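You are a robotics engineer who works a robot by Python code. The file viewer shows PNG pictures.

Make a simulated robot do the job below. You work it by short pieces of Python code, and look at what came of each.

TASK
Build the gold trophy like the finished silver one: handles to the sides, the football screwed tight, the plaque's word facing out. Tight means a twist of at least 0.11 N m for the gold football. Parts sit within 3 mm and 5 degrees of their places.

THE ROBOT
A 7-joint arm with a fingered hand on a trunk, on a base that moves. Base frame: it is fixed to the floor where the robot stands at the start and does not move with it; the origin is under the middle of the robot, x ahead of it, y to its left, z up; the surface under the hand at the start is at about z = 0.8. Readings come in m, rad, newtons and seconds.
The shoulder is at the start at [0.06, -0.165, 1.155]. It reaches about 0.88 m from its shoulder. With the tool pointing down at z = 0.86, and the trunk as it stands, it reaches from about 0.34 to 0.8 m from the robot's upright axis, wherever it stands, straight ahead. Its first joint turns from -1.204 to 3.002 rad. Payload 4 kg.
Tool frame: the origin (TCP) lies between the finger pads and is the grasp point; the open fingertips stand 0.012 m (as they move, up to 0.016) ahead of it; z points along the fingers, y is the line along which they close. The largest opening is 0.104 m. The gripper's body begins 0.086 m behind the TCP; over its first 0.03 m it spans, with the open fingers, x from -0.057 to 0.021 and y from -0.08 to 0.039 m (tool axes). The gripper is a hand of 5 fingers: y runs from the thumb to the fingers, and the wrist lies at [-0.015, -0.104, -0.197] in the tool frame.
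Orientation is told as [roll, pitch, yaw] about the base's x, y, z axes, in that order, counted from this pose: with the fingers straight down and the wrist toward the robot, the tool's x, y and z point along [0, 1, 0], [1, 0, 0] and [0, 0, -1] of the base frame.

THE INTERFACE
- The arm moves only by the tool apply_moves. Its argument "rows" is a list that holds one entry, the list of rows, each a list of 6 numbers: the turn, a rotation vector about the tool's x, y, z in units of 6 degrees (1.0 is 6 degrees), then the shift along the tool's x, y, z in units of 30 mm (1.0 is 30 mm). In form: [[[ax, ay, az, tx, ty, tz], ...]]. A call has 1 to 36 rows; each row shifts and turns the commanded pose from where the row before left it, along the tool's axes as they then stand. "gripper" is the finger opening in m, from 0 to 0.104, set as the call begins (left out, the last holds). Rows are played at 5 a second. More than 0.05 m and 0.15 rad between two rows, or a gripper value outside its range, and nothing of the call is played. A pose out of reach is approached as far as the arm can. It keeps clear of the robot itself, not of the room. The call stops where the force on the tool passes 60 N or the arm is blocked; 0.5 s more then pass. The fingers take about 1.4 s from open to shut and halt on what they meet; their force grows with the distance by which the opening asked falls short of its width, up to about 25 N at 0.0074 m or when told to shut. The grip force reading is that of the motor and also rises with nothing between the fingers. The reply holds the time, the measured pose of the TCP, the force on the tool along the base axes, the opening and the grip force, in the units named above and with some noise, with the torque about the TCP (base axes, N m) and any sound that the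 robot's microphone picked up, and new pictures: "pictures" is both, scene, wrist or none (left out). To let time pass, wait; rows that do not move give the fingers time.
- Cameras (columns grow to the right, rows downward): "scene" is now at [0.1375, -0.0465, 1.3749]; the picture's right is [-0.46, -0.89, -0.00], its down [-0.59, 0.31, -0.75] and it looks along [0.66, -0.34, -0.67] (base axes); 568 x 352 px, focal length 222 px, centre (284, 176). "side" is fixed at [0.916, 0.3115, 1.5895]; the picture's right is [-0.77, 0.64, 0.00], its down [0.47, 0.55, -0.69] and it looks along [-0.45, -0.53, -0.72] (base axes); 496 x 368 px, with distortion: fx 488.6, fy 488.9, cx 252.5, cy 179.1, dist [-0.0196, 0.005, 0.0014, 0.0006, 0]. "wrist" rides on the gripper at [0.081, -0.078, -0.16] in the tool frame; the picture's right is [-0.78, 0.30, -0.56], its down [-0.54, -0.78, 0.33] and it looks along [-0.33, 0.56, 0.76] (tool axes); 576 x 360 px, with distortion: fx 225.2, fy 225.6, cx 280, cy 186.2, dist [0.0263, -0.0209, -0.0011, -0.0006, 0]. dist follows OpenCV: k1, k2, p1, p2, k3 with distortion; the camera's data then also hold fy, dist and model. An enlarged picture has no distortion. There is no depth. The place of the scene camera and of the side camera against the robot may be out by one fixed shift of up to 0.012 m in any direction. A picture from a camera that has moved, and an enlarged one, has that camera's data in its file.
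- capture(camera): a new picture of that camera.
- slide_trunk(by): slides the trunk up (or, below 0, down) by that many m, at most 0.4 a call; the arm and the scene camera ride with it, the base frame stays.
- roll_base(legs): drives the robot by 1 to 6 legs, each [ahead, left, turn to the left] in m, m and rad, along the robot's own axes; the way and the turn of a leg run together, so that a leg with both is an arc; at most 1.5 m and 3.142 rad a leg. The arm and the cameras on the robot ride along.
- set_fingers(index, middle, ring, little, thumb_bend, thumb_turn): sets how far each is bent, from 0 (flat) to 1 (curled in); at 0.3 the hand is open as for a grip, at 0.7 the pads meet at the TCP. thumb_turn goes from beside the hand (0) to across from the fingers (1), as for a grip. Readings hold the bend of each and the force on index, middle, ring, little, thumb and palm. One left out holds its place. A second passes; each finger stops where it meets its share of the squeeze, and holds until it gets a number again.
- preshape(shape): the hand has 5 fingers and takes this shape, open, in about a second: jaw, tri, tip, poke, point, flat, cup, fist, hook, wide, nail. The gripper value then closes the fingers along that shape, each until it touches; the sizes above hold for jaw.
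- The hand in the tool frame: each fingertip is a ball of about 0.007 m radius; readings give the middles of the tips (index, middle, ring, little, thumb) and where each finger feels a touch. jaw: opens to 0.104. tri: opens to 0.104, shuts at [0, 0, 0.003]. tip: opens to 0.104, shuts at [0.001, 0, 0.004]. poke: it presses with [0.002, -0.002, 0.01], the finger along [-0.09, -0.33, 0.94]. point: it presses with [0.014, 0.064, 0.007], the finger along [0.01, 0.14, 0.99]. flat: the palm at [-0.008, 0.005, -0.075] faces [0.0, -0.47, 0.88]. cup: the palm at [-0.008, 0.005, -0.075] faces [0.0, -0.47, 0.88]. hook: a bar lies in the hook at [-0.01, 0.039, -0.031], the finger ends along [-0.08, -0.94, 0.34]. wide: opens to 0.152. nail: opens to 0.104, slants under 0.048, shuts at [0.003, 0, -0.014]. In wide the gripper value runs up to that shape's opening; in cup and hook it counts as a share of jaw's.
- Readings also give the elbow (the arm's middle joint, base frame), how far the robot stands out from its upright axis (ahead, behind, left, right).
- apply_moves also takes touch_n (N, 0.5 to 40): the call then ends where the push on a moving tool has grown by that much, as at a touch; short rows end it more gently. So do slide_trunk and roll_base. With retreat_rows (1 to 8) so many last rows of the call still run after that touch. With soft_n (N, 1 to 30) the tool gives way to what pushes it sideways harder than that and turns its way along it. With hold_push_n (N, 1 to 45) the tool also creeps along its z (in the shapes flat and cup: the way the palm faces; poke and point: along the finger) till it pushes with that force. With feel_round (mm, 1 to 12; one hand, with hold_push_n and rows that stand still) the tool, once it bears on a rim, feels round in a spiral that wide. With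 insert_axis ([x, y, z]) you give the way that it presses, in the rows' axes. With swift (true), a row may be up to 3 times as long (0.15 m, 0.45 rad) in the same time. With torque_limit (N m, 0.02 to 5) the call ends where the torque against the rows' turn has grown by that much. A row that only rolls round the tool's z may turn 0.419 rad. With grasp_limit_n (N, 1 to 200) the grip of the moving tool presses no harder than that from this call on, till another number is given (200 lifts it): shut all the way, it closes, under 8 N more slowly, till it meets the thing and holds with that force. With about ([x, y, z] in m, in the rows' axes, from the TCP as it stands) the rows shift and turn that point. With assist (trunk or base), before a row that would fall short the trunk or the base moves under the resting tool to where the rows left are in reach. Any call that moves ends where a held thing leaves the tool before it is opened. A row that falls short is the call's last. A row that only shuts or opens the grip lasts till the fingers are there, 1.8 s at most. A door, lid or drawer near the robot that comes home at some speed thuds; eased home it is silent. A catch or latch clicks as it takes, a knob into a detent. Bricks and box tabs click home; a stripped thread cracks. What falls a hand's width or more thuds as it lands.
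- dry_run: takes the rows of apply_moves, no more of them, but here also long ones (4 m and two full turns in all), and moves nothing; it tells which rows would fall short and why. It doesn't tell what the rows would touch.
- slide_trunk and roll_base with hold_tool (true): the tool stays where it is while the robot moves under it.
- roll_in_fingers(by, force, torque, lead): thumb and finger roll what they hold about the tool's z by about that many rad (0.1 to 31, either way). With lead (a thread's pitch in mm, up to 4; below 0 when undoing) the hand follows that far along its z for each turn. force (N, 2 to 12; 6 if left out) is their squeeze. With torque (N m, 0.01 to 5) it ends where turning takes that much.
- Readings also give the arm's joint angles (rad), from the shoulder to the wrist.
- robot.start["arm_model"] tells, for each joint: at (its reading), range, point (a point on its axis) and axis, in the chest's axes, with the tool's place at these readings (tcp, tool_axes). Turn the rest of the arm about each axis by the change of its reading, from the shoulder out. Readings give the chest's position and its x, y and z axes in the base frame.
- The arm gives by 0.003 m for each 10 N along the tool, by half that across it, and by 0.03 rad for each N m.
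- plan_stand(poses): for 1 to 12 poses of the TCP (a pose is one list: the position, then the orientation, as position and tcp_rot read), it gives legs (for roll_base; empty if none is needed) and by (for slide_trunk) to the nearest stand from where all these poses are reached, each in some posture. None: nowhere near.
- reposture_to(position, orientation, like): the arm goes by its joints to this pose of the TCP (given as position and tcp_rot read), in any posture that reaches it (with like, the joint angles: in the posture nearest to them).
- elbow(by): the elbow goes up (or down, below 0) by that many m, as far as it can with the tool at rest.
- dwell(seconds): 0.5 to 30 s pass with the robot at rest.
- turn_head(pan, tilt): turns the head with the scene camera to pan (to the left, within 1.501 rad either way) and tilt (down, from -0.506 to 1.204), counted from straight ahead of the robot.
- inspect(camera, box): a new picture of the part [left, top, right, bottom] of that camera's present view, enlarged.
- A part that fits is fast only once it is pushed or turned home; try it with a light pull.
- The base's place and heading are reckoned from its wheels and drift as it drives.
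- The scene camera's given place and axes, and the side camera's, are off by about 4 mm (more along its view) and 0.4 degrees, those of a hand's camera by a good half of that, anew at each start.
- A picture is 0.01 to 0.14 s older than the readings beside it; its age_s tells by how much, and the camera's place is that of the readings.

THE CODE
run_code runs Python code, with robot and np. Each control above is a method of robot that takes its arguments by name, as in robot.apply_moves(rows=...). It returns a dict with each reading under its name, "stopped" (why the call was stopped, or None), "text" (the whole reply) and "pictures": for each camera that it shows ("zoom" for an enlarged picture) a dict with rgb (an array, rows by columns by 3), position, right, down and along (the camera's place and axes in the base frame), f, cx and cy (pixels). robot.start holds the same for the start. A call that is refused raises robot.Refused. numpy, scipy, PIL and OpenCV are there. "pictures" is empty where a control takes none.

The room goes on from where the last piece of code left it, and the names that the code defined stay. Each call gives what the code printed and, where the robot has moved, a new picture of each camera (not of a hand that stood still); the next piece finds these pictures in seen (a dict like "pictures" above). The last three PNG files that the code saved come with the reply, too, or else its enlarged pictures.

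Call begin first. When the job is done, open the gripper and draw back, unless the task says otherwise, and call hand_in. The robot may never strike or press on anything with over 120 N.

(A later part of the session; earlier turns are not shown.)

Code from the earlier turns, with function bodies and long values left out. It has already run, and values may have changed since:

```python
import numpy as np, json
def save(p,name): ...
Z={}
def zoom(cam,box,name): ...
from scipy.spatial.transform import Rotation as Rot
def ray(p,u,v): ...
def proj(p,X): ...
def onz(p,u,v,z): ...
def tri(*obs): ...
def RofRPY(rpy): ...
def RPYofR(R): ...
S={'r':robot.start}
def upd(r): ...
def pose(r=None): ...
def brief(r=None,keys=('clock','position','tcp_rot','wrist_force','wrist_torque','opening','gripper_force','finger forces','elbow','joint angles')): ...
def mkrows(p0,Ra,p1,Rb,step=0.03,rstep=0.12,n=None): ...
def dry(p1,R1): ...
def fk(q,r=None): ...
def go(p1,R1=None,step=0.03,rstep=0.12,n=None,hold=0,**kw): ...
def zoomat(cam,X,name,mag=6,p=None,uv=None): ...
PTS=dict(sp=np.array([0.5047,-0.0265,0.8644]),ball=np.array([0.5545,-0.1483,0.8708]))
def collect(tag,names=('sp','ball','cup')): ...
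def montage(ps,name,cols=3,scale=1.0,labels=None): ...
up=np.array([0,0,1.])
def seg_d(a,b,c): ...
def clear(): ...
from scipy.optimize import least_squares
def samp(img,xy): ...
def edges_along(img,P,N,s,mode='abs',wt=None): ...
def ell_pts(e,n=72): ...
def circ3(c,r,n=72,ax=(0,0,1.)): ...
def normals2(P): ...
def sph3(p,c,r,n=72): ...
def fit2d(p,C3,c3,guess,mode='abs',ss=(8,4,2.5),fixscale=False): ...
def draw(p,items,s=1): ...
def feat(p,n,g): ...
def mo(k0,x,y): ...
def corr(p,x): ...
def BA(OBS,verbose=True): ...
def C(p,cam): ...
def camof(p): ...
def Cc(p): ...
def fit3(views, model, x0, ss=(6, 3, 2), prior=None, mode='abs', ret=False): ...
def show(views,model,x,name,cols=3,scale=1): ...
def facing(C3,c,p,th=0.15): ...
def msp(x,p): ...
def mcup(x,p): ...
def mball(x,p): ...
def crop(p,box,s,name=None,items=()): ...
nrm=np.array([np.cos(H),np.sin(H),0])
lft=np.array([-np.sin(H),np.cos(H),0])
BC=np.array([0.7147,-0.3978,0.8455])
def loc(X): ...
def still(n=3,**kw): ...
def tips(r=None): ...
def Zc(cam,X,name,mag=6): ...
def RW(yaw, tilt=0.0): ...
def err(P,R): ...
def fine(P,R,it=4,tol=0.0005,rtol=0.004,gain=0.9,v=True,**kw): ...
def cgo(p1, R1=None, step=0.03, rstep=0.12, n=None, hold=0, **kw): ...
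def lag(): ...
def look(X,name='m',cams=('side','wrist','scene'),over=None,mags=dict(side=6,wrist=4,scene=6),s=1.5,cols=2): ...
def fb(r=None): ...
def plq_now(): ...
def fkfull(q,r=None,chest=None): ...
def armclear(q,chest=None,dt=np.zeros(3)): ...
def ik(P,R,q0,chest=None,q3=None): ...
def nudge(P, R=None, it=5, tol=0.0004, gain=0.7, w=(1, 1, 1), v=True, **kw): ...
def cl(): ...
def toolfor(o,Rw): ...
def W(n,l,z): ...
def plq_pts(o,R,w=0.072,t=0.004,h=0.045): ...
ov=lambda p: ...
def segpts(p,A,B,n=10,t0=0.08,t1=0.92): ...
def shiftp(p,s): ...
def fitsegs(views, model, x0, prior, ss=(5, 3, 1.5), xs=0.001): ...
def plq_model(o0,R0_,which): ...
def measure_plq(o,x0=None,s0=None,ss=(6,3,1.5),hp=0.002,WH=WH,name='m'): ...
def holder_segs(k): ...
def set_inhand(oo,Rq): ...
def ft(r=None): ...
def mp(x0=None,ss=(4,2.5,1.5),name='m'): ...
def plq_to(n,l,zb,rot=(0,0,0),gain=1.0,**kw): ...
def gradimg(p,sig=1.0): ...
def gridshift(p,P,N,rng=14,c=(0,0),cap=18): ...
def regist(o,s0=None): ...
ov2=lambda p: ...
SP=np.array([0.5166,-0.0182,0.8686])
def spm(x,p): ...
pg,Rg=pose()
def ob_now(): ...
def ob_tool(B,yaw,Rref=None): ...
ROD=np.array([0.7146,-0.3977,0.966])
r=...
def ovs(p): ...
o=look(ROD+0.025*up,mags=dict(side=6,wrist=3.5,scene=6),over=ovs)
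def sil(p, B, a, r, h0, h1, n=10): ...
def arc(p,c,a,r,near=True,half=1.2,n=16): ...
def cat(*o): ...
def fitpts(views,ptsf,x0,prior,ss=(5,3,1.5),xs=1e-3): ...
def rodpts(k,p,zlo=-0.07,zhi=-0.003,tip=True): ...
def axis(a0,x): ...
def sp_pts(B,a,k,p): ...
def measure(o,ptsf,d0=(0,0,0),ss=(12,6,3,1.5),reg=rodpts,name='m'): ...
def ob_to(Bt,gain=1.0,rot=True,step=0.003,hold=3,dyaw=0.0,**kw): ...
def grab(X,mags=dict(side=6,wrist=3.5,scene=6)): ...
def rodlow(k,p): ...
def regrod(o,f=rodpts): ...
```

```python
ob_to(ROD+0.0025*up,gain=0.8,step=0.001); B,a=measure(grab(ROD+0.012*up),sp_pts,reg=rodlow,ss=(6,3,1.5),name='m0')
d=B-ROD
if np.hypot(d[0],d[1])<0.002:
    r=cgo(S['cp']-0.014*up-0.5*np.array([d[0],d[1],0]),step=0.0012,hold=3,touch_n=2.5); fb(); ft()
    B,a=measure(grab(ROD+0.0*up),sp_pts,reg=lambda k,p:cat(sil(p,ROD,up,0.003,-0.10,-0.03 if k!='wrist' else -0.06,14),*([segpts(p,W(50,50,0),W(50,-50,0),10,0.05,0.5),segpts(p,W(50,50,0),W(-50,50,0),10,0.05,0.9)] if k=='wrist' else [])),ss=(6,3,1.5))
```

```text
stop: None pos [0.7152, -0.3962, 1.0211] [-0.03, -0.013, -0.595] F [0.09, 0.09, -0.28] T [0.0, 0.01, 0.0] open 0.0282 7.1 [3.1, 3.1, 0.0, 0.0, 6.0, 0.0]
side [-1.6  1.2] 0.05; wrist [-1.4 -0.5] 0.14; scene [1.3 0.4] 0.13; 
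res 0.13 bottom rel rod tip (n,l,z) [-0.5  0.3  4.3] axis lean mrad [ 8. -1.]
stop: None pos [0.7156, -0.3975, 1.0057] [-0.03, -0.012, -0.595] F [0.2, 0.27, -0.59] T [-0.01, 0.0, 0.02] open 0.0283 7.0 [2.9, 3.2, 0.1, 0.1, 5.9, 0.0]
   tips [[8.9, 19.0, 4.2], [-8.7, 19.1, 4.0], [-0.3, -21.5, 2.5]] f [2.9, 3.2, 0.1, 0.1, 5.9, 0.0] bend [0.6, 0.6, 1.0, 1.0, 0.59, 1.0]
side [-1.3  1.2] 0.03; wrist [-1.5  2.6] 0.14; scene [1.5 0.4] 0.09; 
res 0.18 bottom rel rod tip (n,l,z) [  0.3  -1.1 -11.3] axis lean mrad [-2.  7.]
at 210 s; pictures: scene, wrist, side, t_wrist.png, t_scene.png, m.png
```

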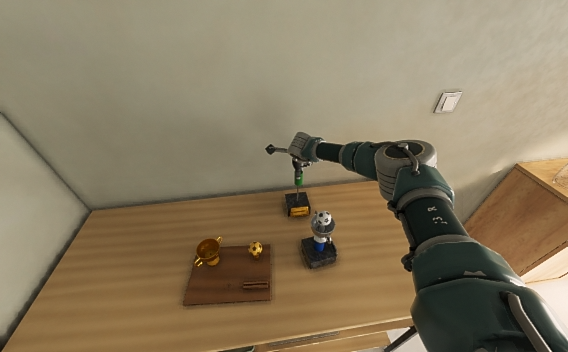

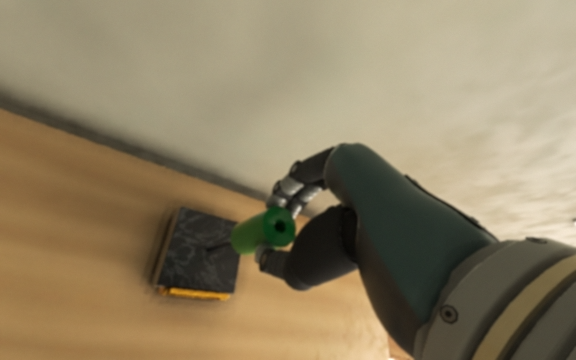

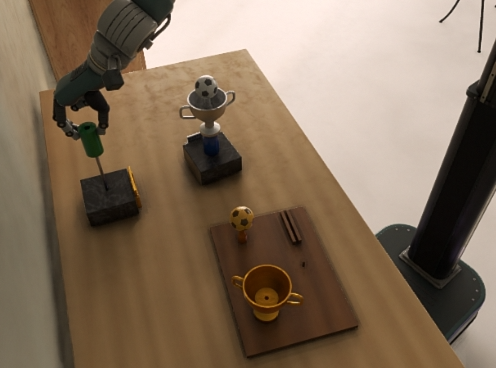

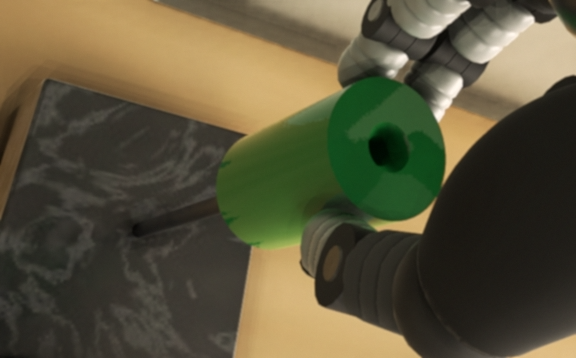

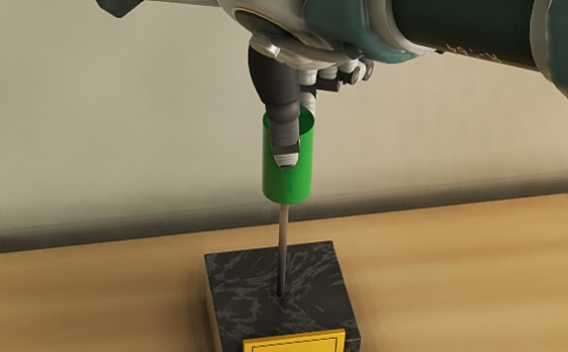

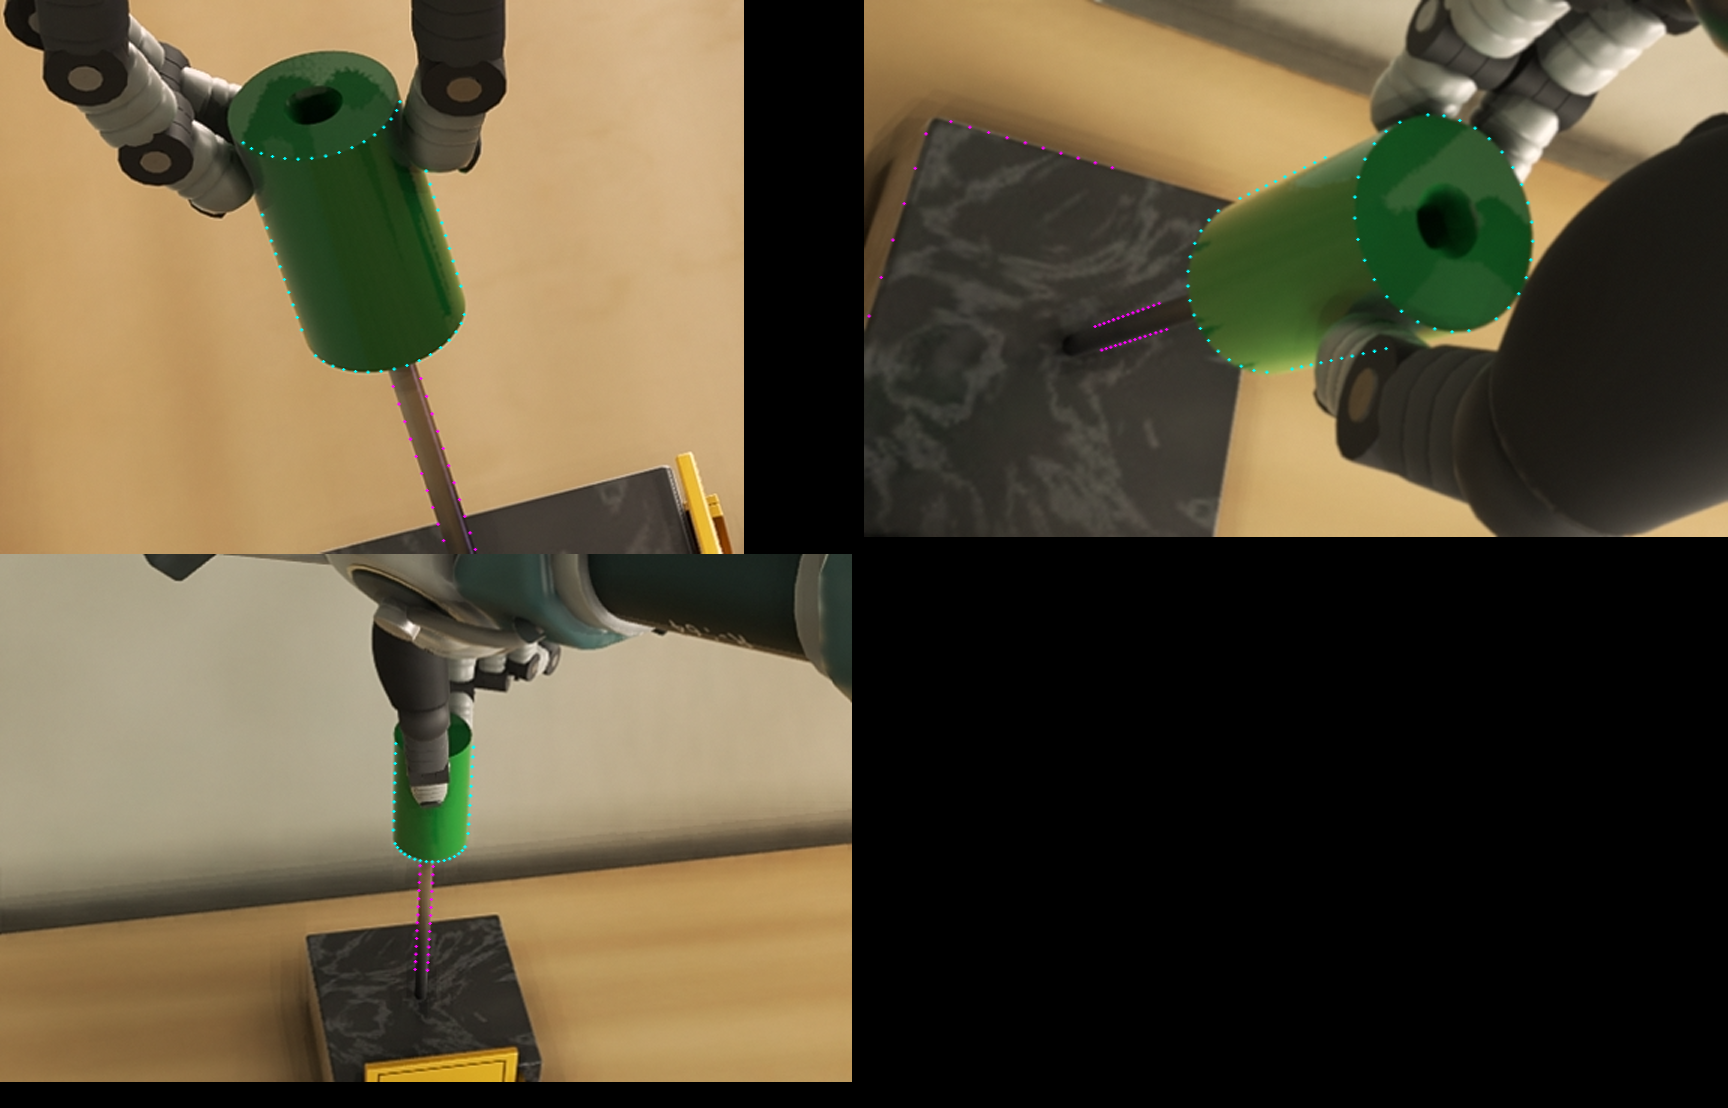

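```python
def cgo(p1,R1=None,step=0.03,rstep=0.12,n=None,hold=0,**kw):
    p1=np.array(p1,float)
    if R1 is None: R1=S['cR']
    rows=mkrows(S['cp'],S['cR'],p1,R1,step,rstep,n)+[[0.]*6]*hold
    while rows:
        r=upd(robot.apply_moves(rows=[rows[:36]],**kw)); rows=rows[36:]
        snd=[l for l in r['text'].split('\n') if 'sound' in l.lower() or 'heard' in l.lower()]
        if snd: print('SOUND',snd)
        if r['stopped']:
            S['cp'],S['cR']=pose(); print('STOPPED:',r['stopped']); return r
    S['cp'],S['cR']=p1,R1
    if any(k in kw for k in('hold_push_n','soft_n')): S['cp'],S['cR']=pose()
    return r
def obz():
    B,a=ob_now(); print('   bottom',np.round(loc(B),1))
r=cgo(S['cp']-0.03*up+0.0007*lft,step=0.003,hold=2,touch_n=3); fb(); obz()
for dz in(0.035,0.033):
    if r['stopped']: break
    r=cgo(S['cp']-dz*up,step=0.003,hold=2,touch_n=3); fb(); obz(); ft(); cl()
o=look(W(0,0,50),mags=dict(side=4.5,wrist=3,scene=6))
```

```text
stop: None pos [0.7155, -0.3964, 0.9764] [-0.03, -0.013, -0.595] F [0.4, 0.37, -0.34] T [-0.02, -0.02, 0.0] open 0.0273 6.8 [2.4, 3.3, 0.0, 0.1, 5.2, 0.0]
   bottom [-0.2 -0.  79.9]
stop: None pos [0.7168, -0.3961, 0.9417] [-0.03, -0.012, -0.595] F [-1.99, -0.02, -0.02] T [-0.04, 0.03, 0.04] open 0.0279 6.4 [2.6, 2.6, 0.0, 0.0, 6.3, 0.1]
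   bottom [ 0.9  0.7 45.2]
   tips [[9.1, 20.5, 4.1], [-8.9, 19.2, 3.8], [-0.3, -22.6, 2.9]] f [2.6, 2.6, 0.0, 0.0, 6.3, 0.1] bend [0.6, 0.6, 1.0, 1.0, 0.59, 1.0]
clear [112. 108. 112. 117. 211. 106.] q [ 1.288  0.646 -1.822  0.766 -2.105  0.723 -2.009] chest z 1.3621
STOPPED: stopped in row 7: the force on the tool changed by as much as was asked; the commanded pose now lies on the row's line, as far along as the tool got
stop: stopped in row 7: the force on the tool changed by as much as was asked; the commanded pose now lies on the row's line, as far along as the tool got pos [0.717, -0.397, 0.9289] [-0.03, -0.012, -0.595] F [-2.2, -1.0, -1.1] T [-0.02, -0.02, -0.01] open 0.0277 7.1 [2.1, 2.6, 0.0, 0.1, 6.5, 0.1]
   bottom [ 1.4 -0.1 32.4]
   tips [[9.1, 20.5, 4.1], [-8.9, 19.2, 3.8], [-0.3, -22.6, 2.9]] f [2.1, 2.6, 0.0, 0.1, 6.5, 0.1] bend [0.6, 0.6, 1.0, 1.0, 0.59, 1.0]
clear [104.  97. 101. 107. 202. 100.] q [ 1.262  0.618 -1.82   0.712 -2.094  0.695 -2.021] chest z 1.3621
at 217 s; pictures: scene, wrist, side, t_wrist.png, t_scene.png, m.png
```

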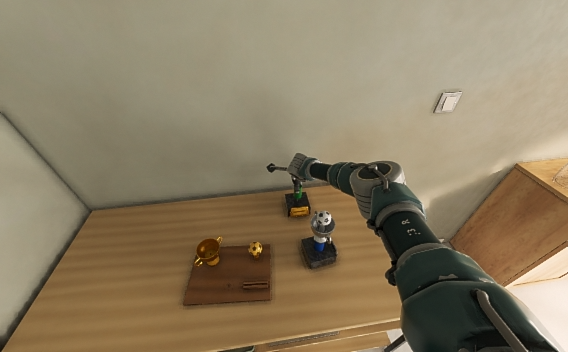

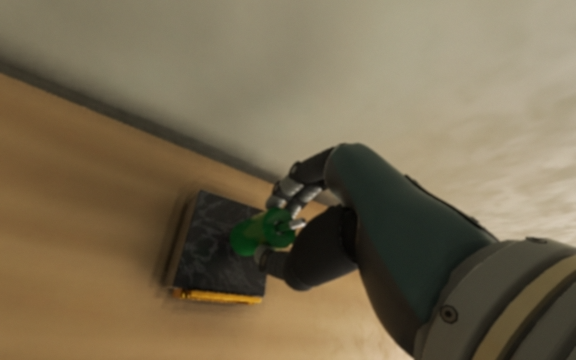

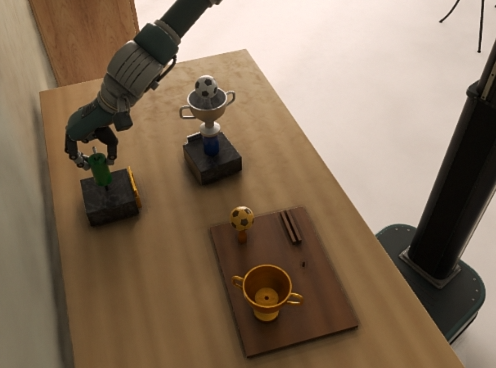

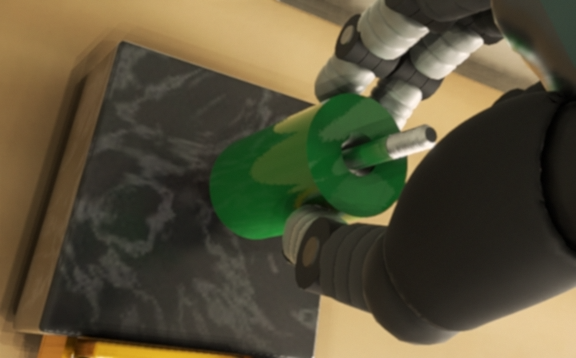

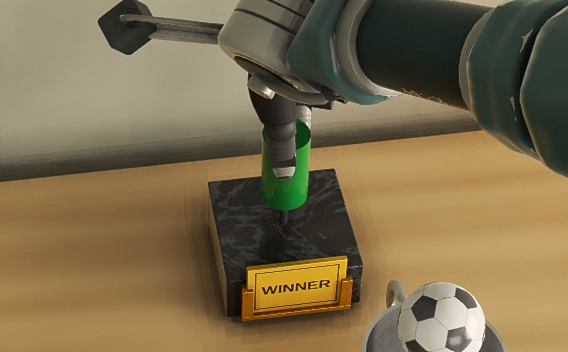

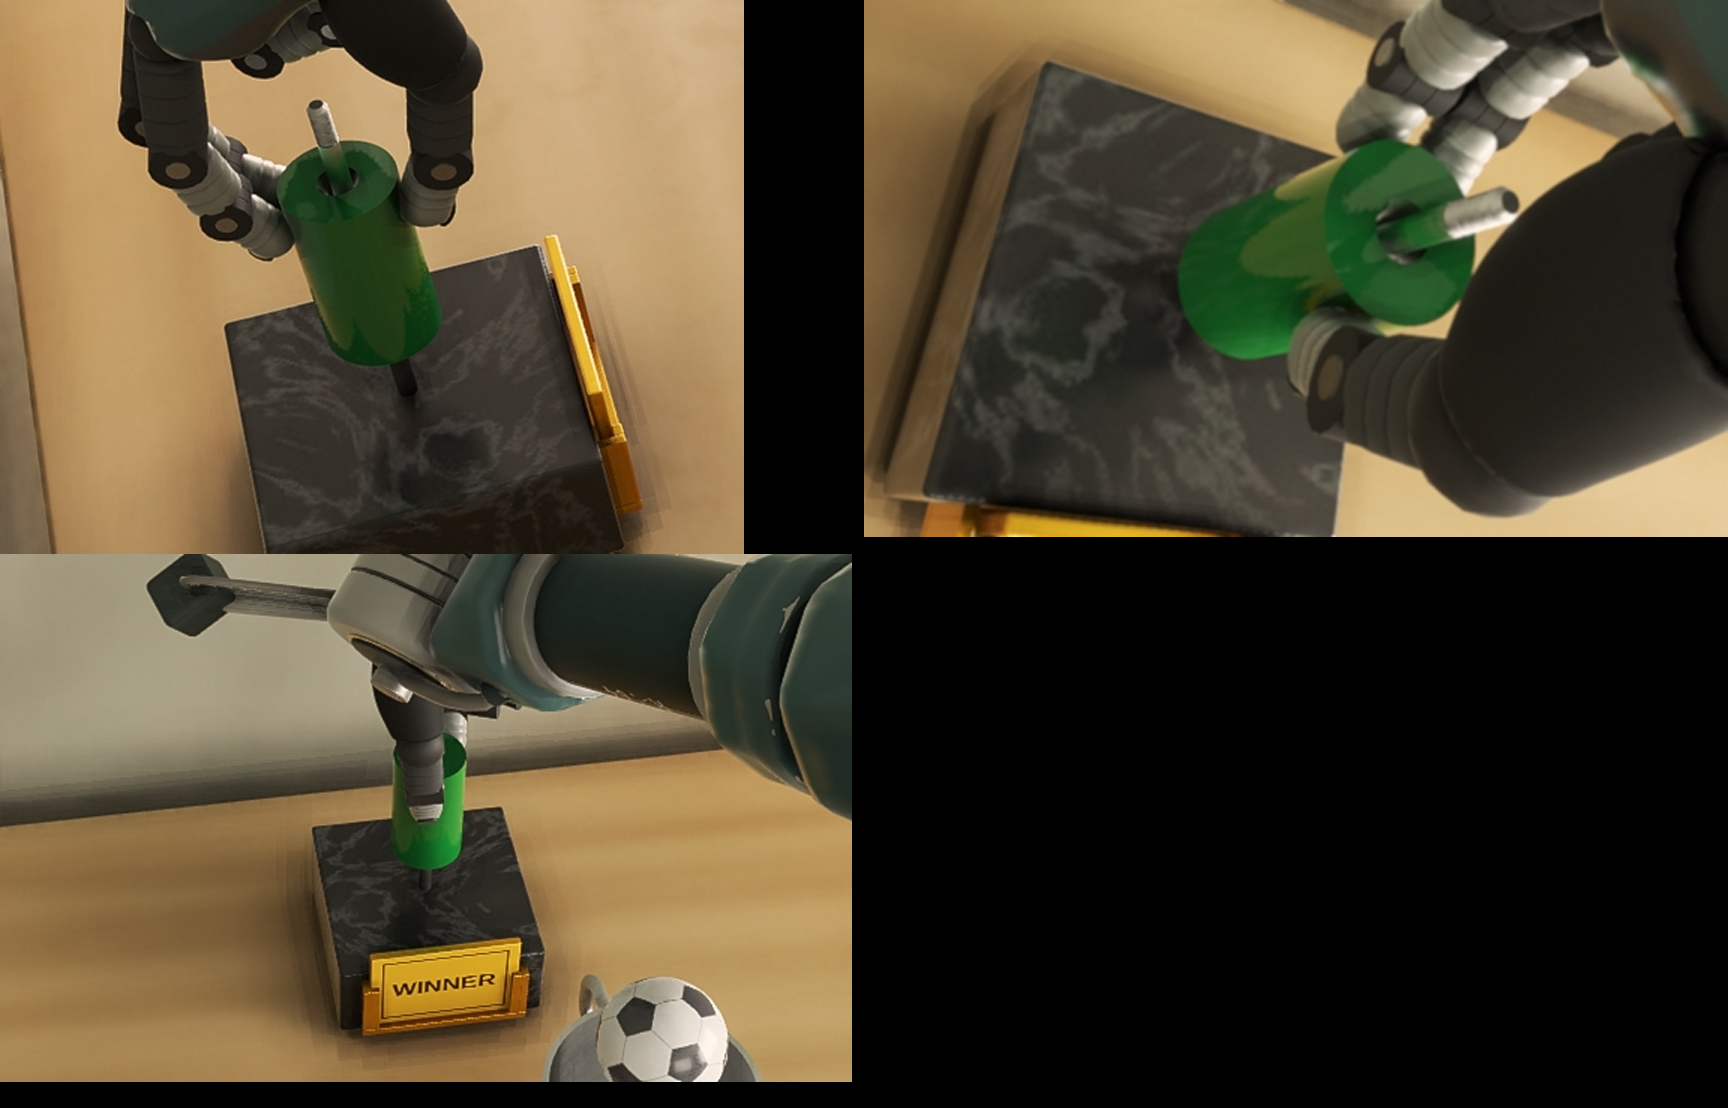

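```python
def Fm(r=None):
    r=r or S['r']; return np.array(r.get('mean force',r['wrist_force']),float)
def slide_down(zfun,ztarget,step=0.008,k=0.0005,tn=3.0,maxit=12):
    for i in range(maxit):
        F=Fm(); lat=np.array([F[0],F[1],0]); lat=np.zeros(3) if np.linalg.norm(lat)<0.6 else np.clip(lat*k,-0.0015,0.0015)
        dz=min(step,zfun()-ztarget)
        if dz<0.0005: break
        r=cgo(S['cp']-dz*up+lat,step=0.002,hold=3,touch_n=tn)
        if r['stopped']: r=upd(robot.dwell(seconds=0.6))
        print('z %.1f'%(zfun()*1000),'F',Fm(),'ff',r['finger forces'],r['position'])
        if Fm()[2]>1.2: print('bearing'); break
r=cgo(S['cp']+[-0.0015,-0.0005,0],step=0.001,hold=4); fb()
zb=lambda:ob_now()[0][2]-BC[2]
slide_down(zb,-0.002); cl()
o=look(W(0,0,50),mags=dict(side=4.5,wrist=3,scene=6))
```

```text
stop: None pos [0.7167, -0.3967, 0.9289] [-0.03, -0.012, -0.595] F [-0.94, 0.41, -0.67] T [-0.02, -0.02, 0.02] open 0.0295 7.0 [2.6, 2.8, 0.1, 0.0, 6.3, 0.1]
z 23.1 F [-0.87  1.15 -0.26] ff [2.6, 2.4, 0.1, 0.2, 6.4, 0.0] [0.7168, -0.3969, 0.9196]
z 15.6 F [ 0.96 -0.19  0.09] ff [3.0, 3.3, 0.0, 0.0, 5.1, 0.0] [0.7151, -0.3962, 0.9121]
z 7.6 F [ 0.    0.   -0.69] ff [2.8, 3.1, 0.0, 0.1, 5.4, 0.1] [0.7173, -0.3969, 0.9041]
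STOPPED: stopped in row 7: the force on the tool changed by as much as was asked; the commanded pose now lies on the row's line, as far along as the tool got
z 1.6 F [-0.51  0.45  1.71] ff [3.0, 3.2, 0.0, 0.0, 6.0, 0.1] [0.7157, -0.3971, 0.8981]
bearing
clear [ 80.  73.  76.  81. 183.  82.] q [ 1.197  0.557 -1.812  0.59  -2.07   0.63  -2.054] chest z 1.3624
at 227 s; pictures: scene, wrist, side, t_wrist.png, t_scene.png, m.png
```

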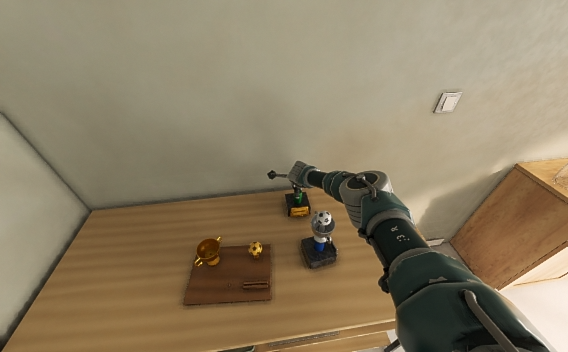

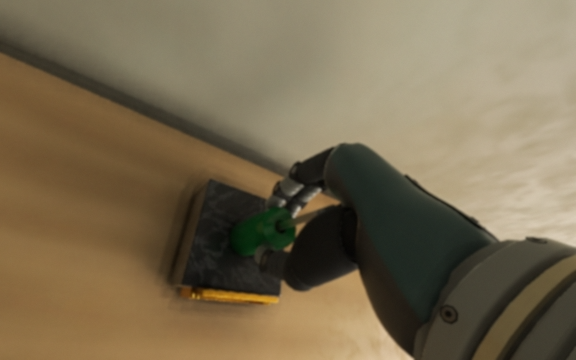

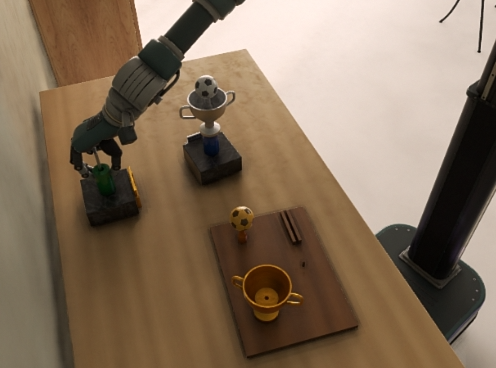

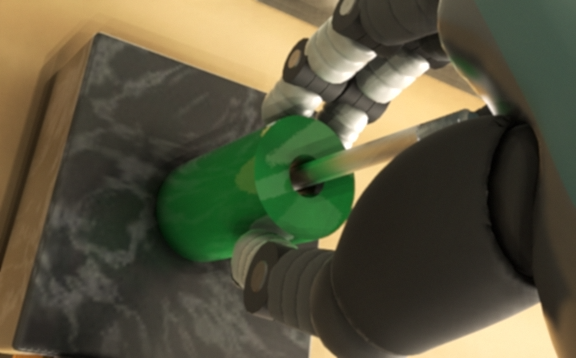

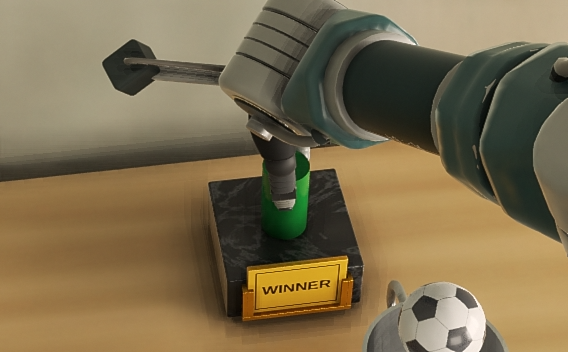

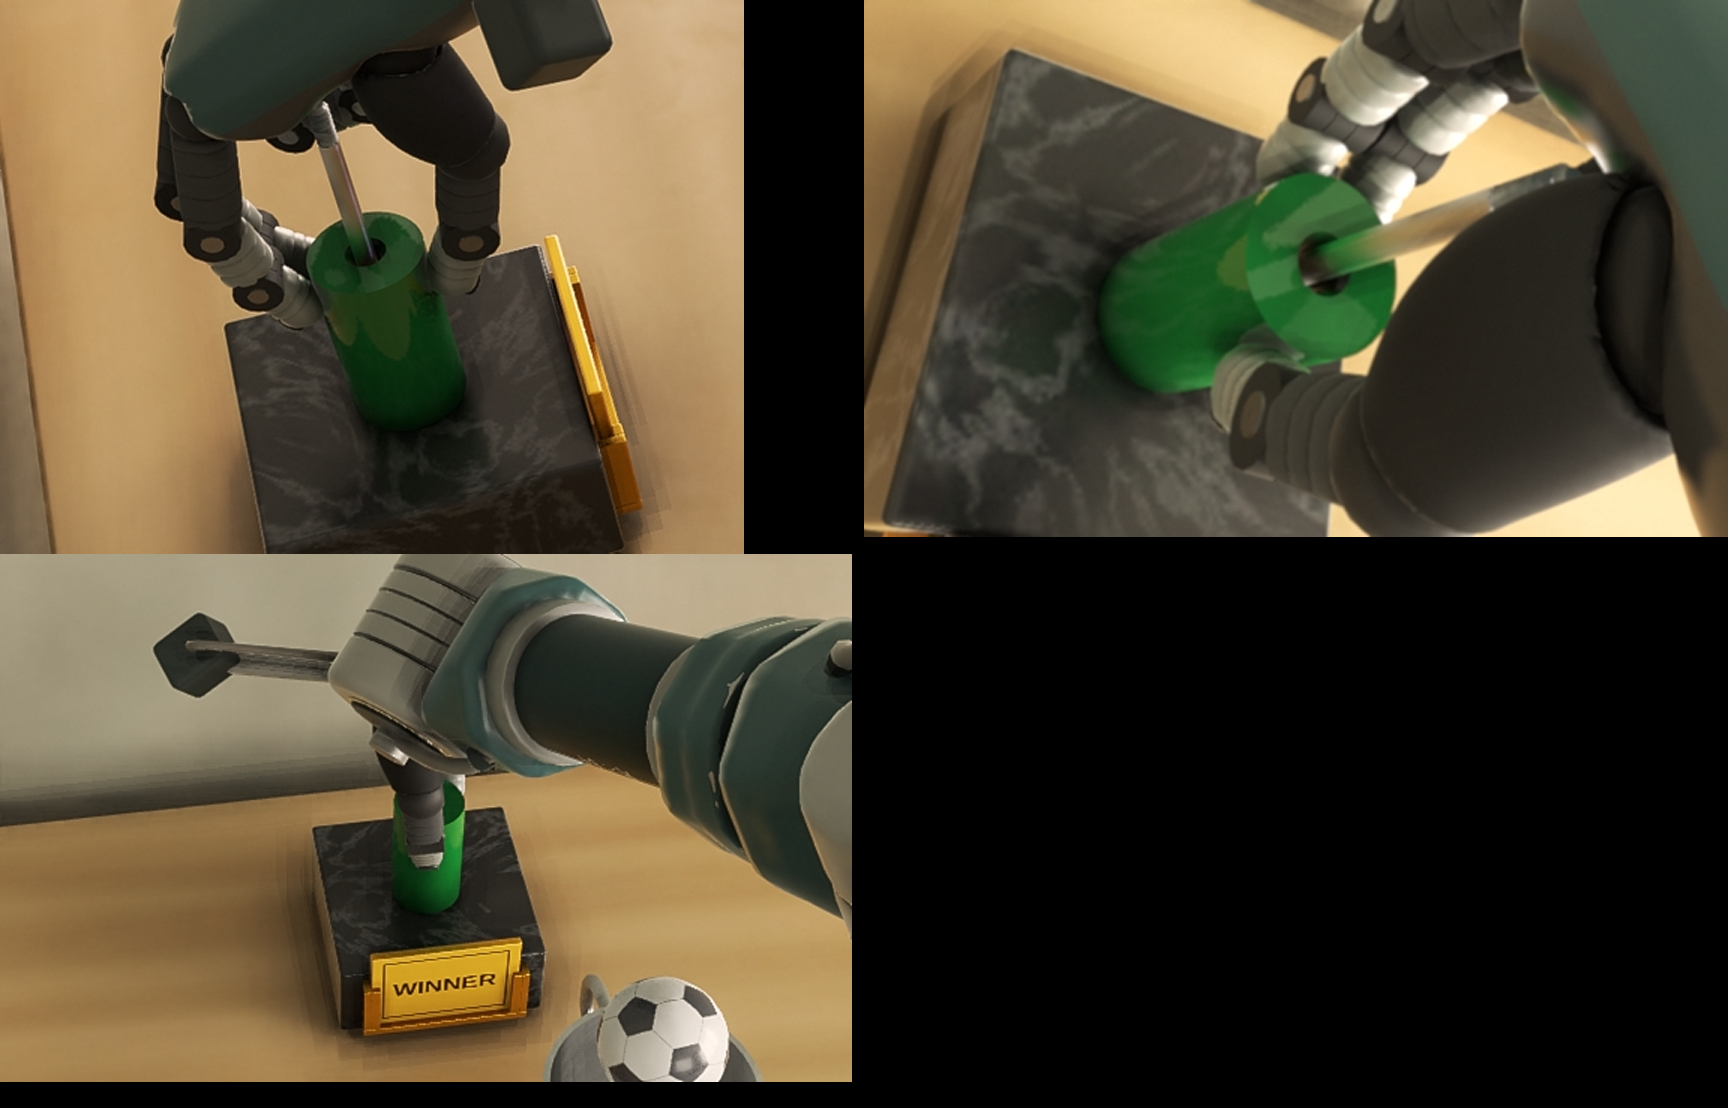

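```python
r=still(5,gripper=0.056); fb()
r=cgo(S['cp']+0.085*up,step=0.006,touch_n=3); fb()
r=cgo(S['cp']+0.06*up,step=0.02,hold=2); fb()
def ovs2(p): return [(proj(p,circ3(BC,0.017,36)),(0,255,255)),(proj(p,circ3(BC+0.06*up,0.017,36)),(0,255,255)),(proj(p,circ3(ROD,0.003,12)),(255,0,255))]
o=look(W(0,0,50),mags=dict(side=5,wrist=4,scene=6),over=ovs2)
zs=Zc('side',PTS['cup']+0.015*up,'cs',mag=5); zh=Zc('scene',PTS['cup']+0.01*up,'ch',mag=6)
```

```text
stop: None pos [0.7157, -0.3973, 0.8976] [-0.03, -0.012, -0.595] F [-0.16, 0.18, 0.47] T [-0.01, -0.02, 0.01] open 0.0555 0.1 [0.1, 0.0, 0.1, 0.0, 0.1, 0.0]
stop: None pos [0.7148, -0.3974, 0.9825] [-0.03, -0.012, -0.595] F [-0.3, 0.2, 0.4] T [-0.01, -0.01, 0.03] open 0.0555 0.1 [0.0, 0.0, 0.1, 0.0, 0.0, 0.1]
stop: None pos [0.7142, -0.3978, 1.0431] [-0.03, -0.012, -0.595] F [0.03, -0.07, 0.17] T [-0.01, 0.01, 0.0] open 0.0555 0.1 [0.0, 0.0, 0.0, 0.1, 0.1, 0.0]
at 234 s; pictures: scene, wrist, side, m.png, cs.png, ch.png
```

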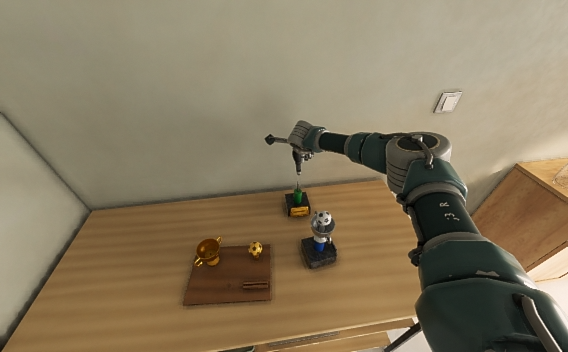

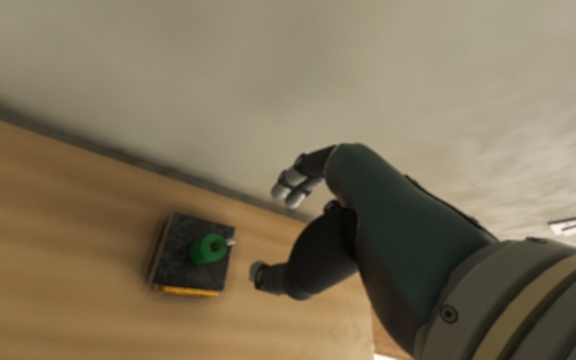

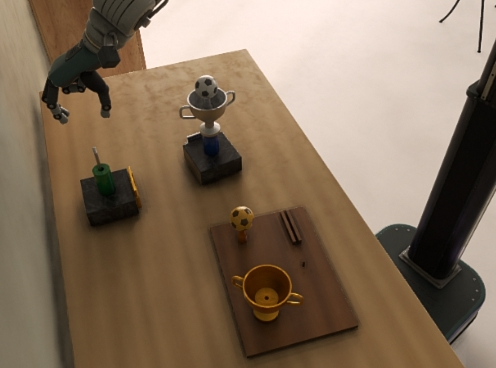

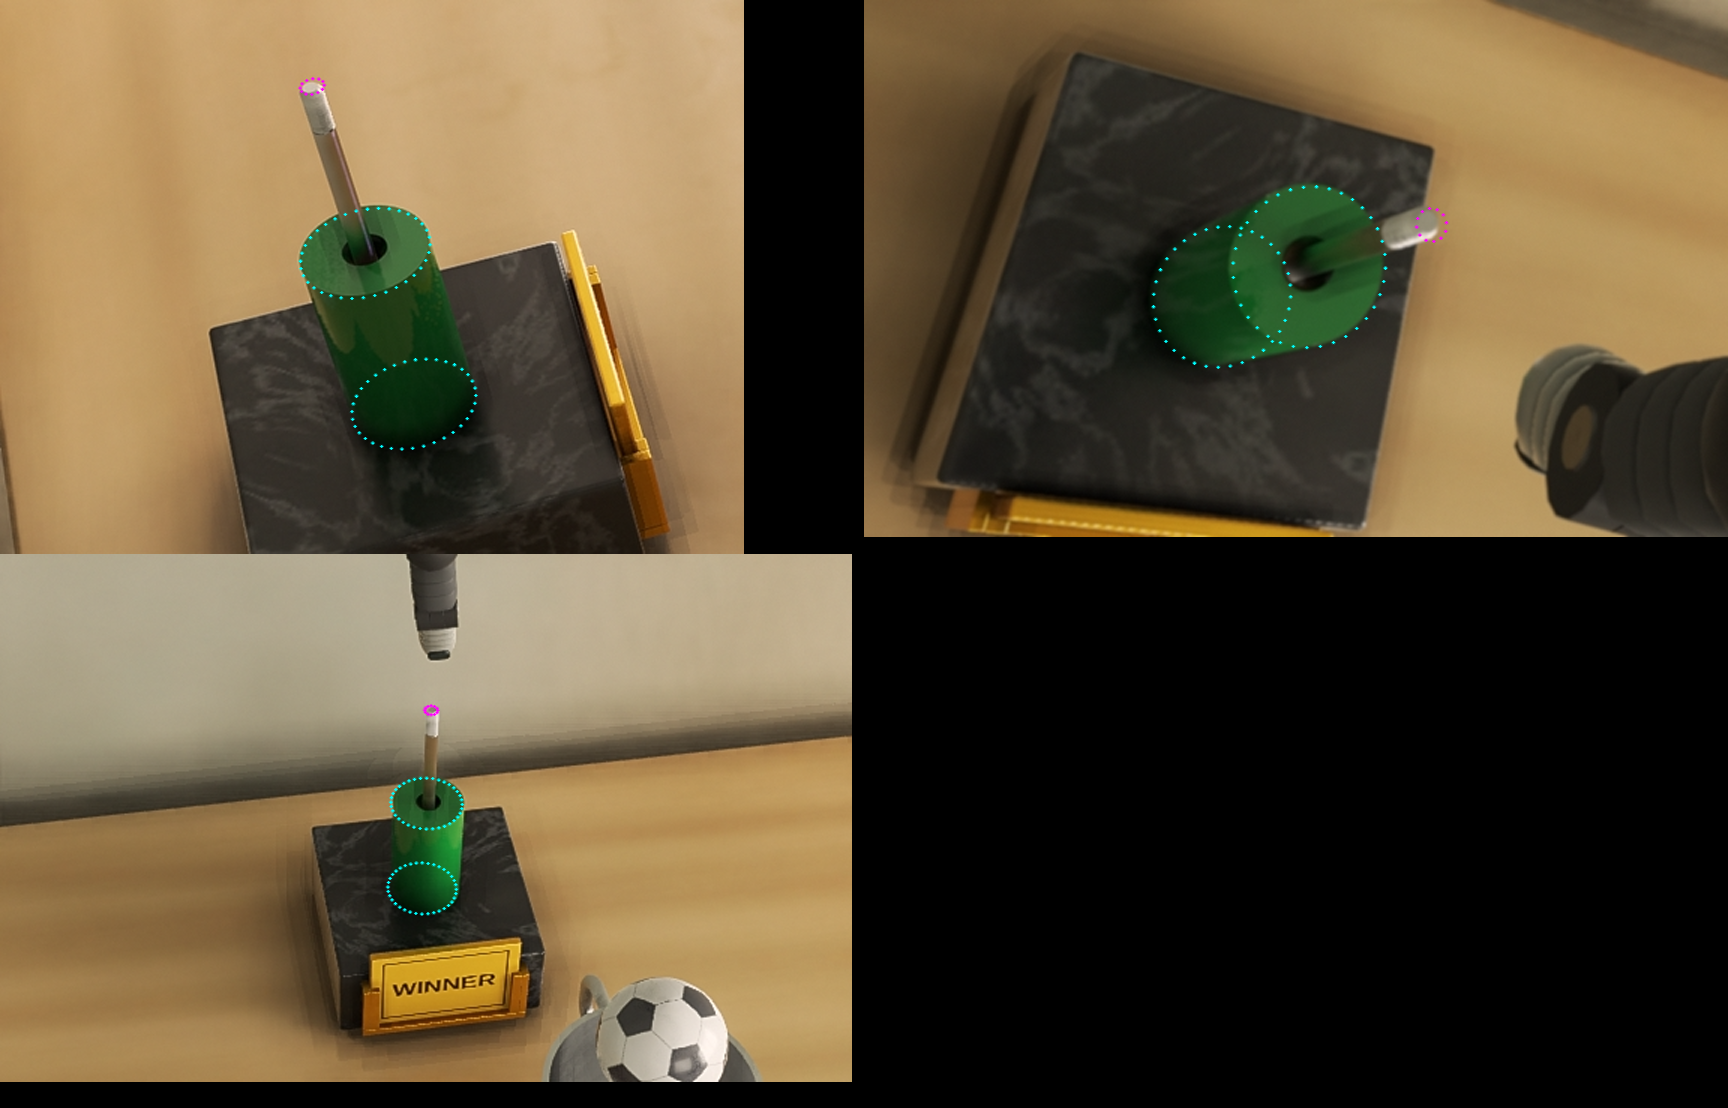

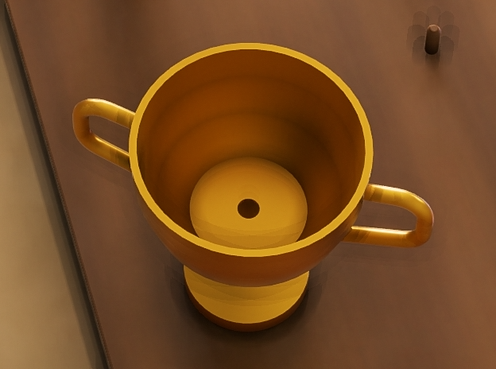

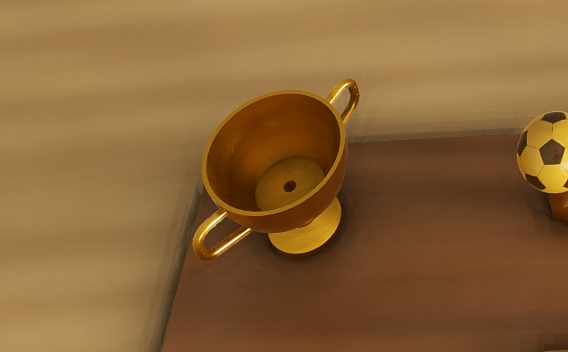

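```python
vc={'side':zs,'scene':shiftp(zh,(2,0)),'w4':Cc(Z['p4_cup']),'w3':Cc(Z['p3_cup']),'w2':Cc(Z['w2'])}
def ring(p,c,a,r,n=40):
    P=proj(p,circ3(c,r,n,a)); return P,normals2(P)
def cupfit(x,k,p):
    c=np.array(x[:3]); o=[ring(p,c,up,x[3]),ring(p,c,up,x[4]),ring(p,np.array([x[0],x[1],x[5]]),up,0.0036,12)]
    if k in('side','scene','w2'): o.append(arc(p,np.array([x[0],x[1],x[6]]),up,x[7],half=0.9))
    return cat(*o)
x,e,P=fitpts(vc,cupfit,[0.6323,0.0066,0.893,0.040,0.038,0.8532,0.8135,0.022],[0.01]*8,ss=(3,2,1.5)); print(x,e); XC=x
# handle ends (outermost points of the outer bar)
def handle(c,a,yaw,sg,n=24):
    u=np.array([np.cos(yaw),np.sin(yaw),0]); u=u-(u@a)*a; u/=np.linalg.norm(u); return c+sg*u*0.06
for k,(uvA,uvB) in dict(side=((99,106),(405,195)),scene=((341,86),(209,225)),w4=((440,138),(115,156))).items():
    for z in(0.884,0.887):
        A=onz(vc[k],*uvA,z);Bq=onz(vc[k],*uvB,z); d=Bq-A; print(k,z,A,Bq,np.arctan2(d[1],d[0]),(A+Bq)/2)
montage([draw(vc[k],[(P[k],(255,0,255))],1.0) for k in vc],'m',cols=3)
```

```text
[0.6321 0.0066 0.8931 0.0403 0.0377 0.8531 0.81   0.0201] 0.21921715094894104
side 0.884 [ 0.6571 -0.0421  0.884 ] [0.602  0.0492 0.884 ] 2.1141157585347696 [0.6295 0.0036 0.884 ]
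side 0.887 [ 0.6582 -0.0405  0.887 ] [0.6033 0.0504 0.887 ] 2.11411575853477 [0.6308 0.0049 0.887 ]
scene 0.884 [ 0.6611 -0.0388  0.884 ] [0.6067 0.0501 0.884 ] 2.119314794273535 [0.6339 0.0057 0.884 ]
scene 0.887 [ 0.6589 -0.0388  0.887 ] [0.6048 0.0497 0.887 ] 2.119314794273534 [0.6318 0.0055 0.887 ]
w4 0.884 [ 0.6597 -0.0376  0.884 ] [0.6059 0.0518 0.884 ] 2.112396079112491 [0.6328 0.0071 0.884 ]
w4 0.887 [ 0.6588 -0.0378  0.887 ] [0.6055 0.0509 0.887 ] 2.1123960791124903 [0.6322 0.0065 0.887 ]
at 234 s; pictures: m.png
```

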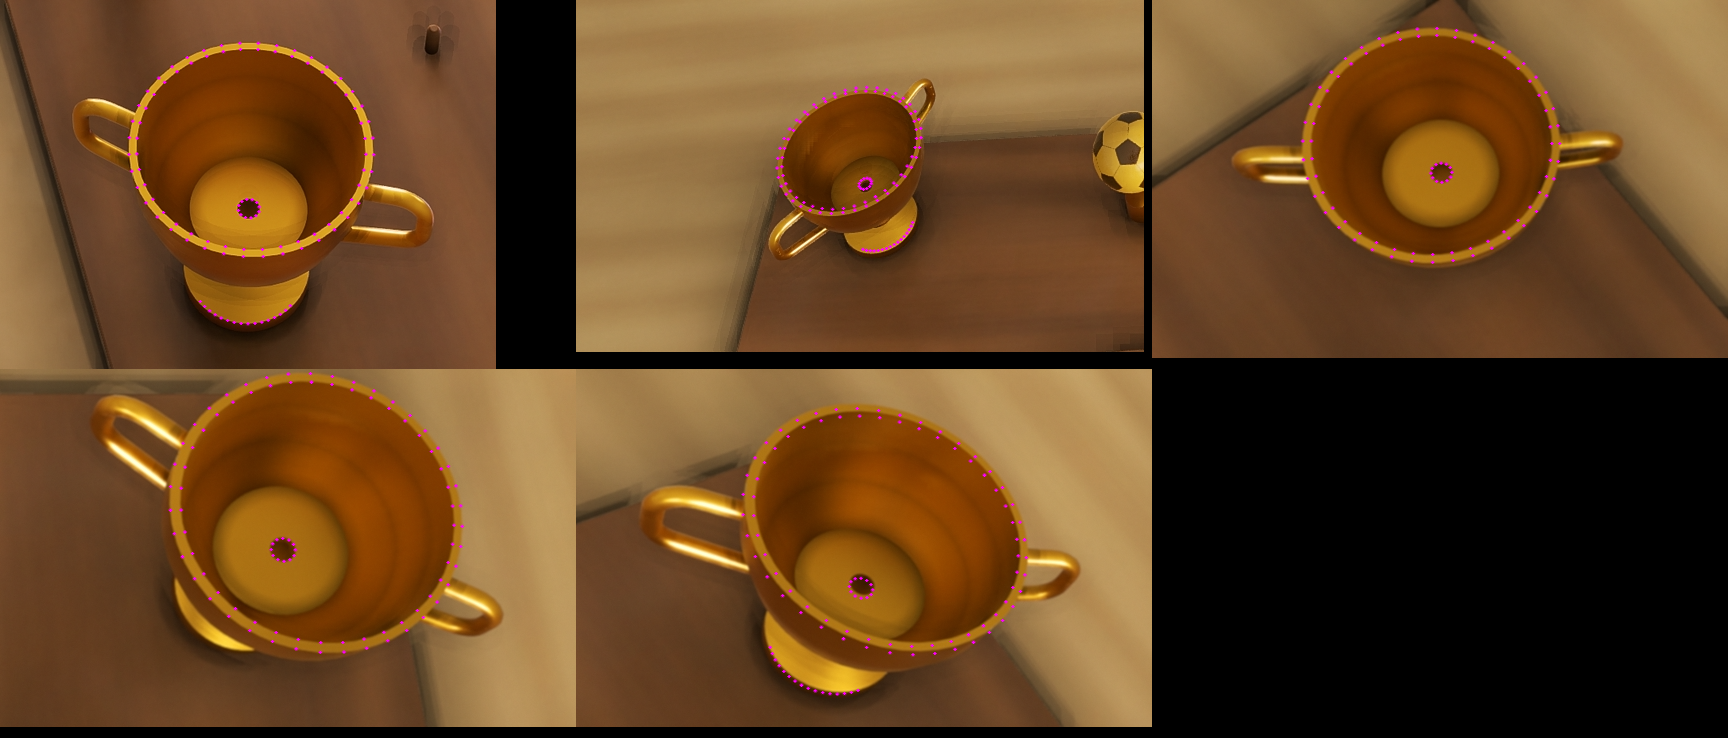

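```python
CUP=np.array([0.6322,0.0066,0.893]); Rc_=RW(2.115-np.pi/2,0.015)
r=cgo([0.66,-0.25,1.07],RW(-0.2,0.015),step=0.025,rstep=0.07,gripper=0.104); cl()
r=cgo(CUP+[0,0,0.11],Rc_,step=0.025,rstep=0.07,hold=1); fb(); cl()
r=cgo(CUP+[0,0,0.03],Rc_,step=0.01,hold=3); fb(); ft(); print(np.round(lag(),1))
def ovc(p): return [(proj(p,circ3(CUP,0.0403,48)),(255,0,255))]+[(proj(p,sph3(p,t,0.007,16)),(0,255,255)) for t in tips()[[0,1,4]]]
o=look(CUP,cams=('side','wrist'),mags=dict(side=4,wrist=2.5),over=ovc)
```

```text
clear [205. 209. 214. 217. 296. 177.] q [ 1.531  0.88  -1.791  1.541 -2.208  0.949 -2.005] chest z 1.3621
stop: None pos [0.6309, 0.0083, 1.0045] [-0.001, -0.013, 0.54] F [-0.2, 0.9, 0.5] T [0.0, -0.02, -0.02] open 0.0986 0.0 [0.0, 0.0, 0.1, 0.0, 0.0, 0.0]
clear [283. 249. 230. 212. 234. 286.] q [ 1.438  0.469 -1.862  1.452 -2.129  0.661 -2.37 ] chest z 1.3622
stop: None pos [0.6325, 0.0071, 0.9228] [0.0, -0.012, 0.538] F [0.06, -0.13, 0.03] T [-0.01, -0.03, 0.01] open 0.0986 0.0 [0.1, 0.1, 0.0, 0.0, 0.0, 0.0]
   tips [[8.6, 56.8, 3.4], [-7.7, 58.3, 4.1], [0.3, -59.7, 2.5]] f [0.1, 0.1, 0.0, 0.0, 0.0, 0.0] bend [0.31, 0.3, 0.95, 0.96, 0.33, 0.97]
[ 0.3  0.5 -0.2 -1.5  2.6 -6.2]
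at 242 s; pictures: scene, wrist, side, t_side.png, t_wrist.png, m.png
```

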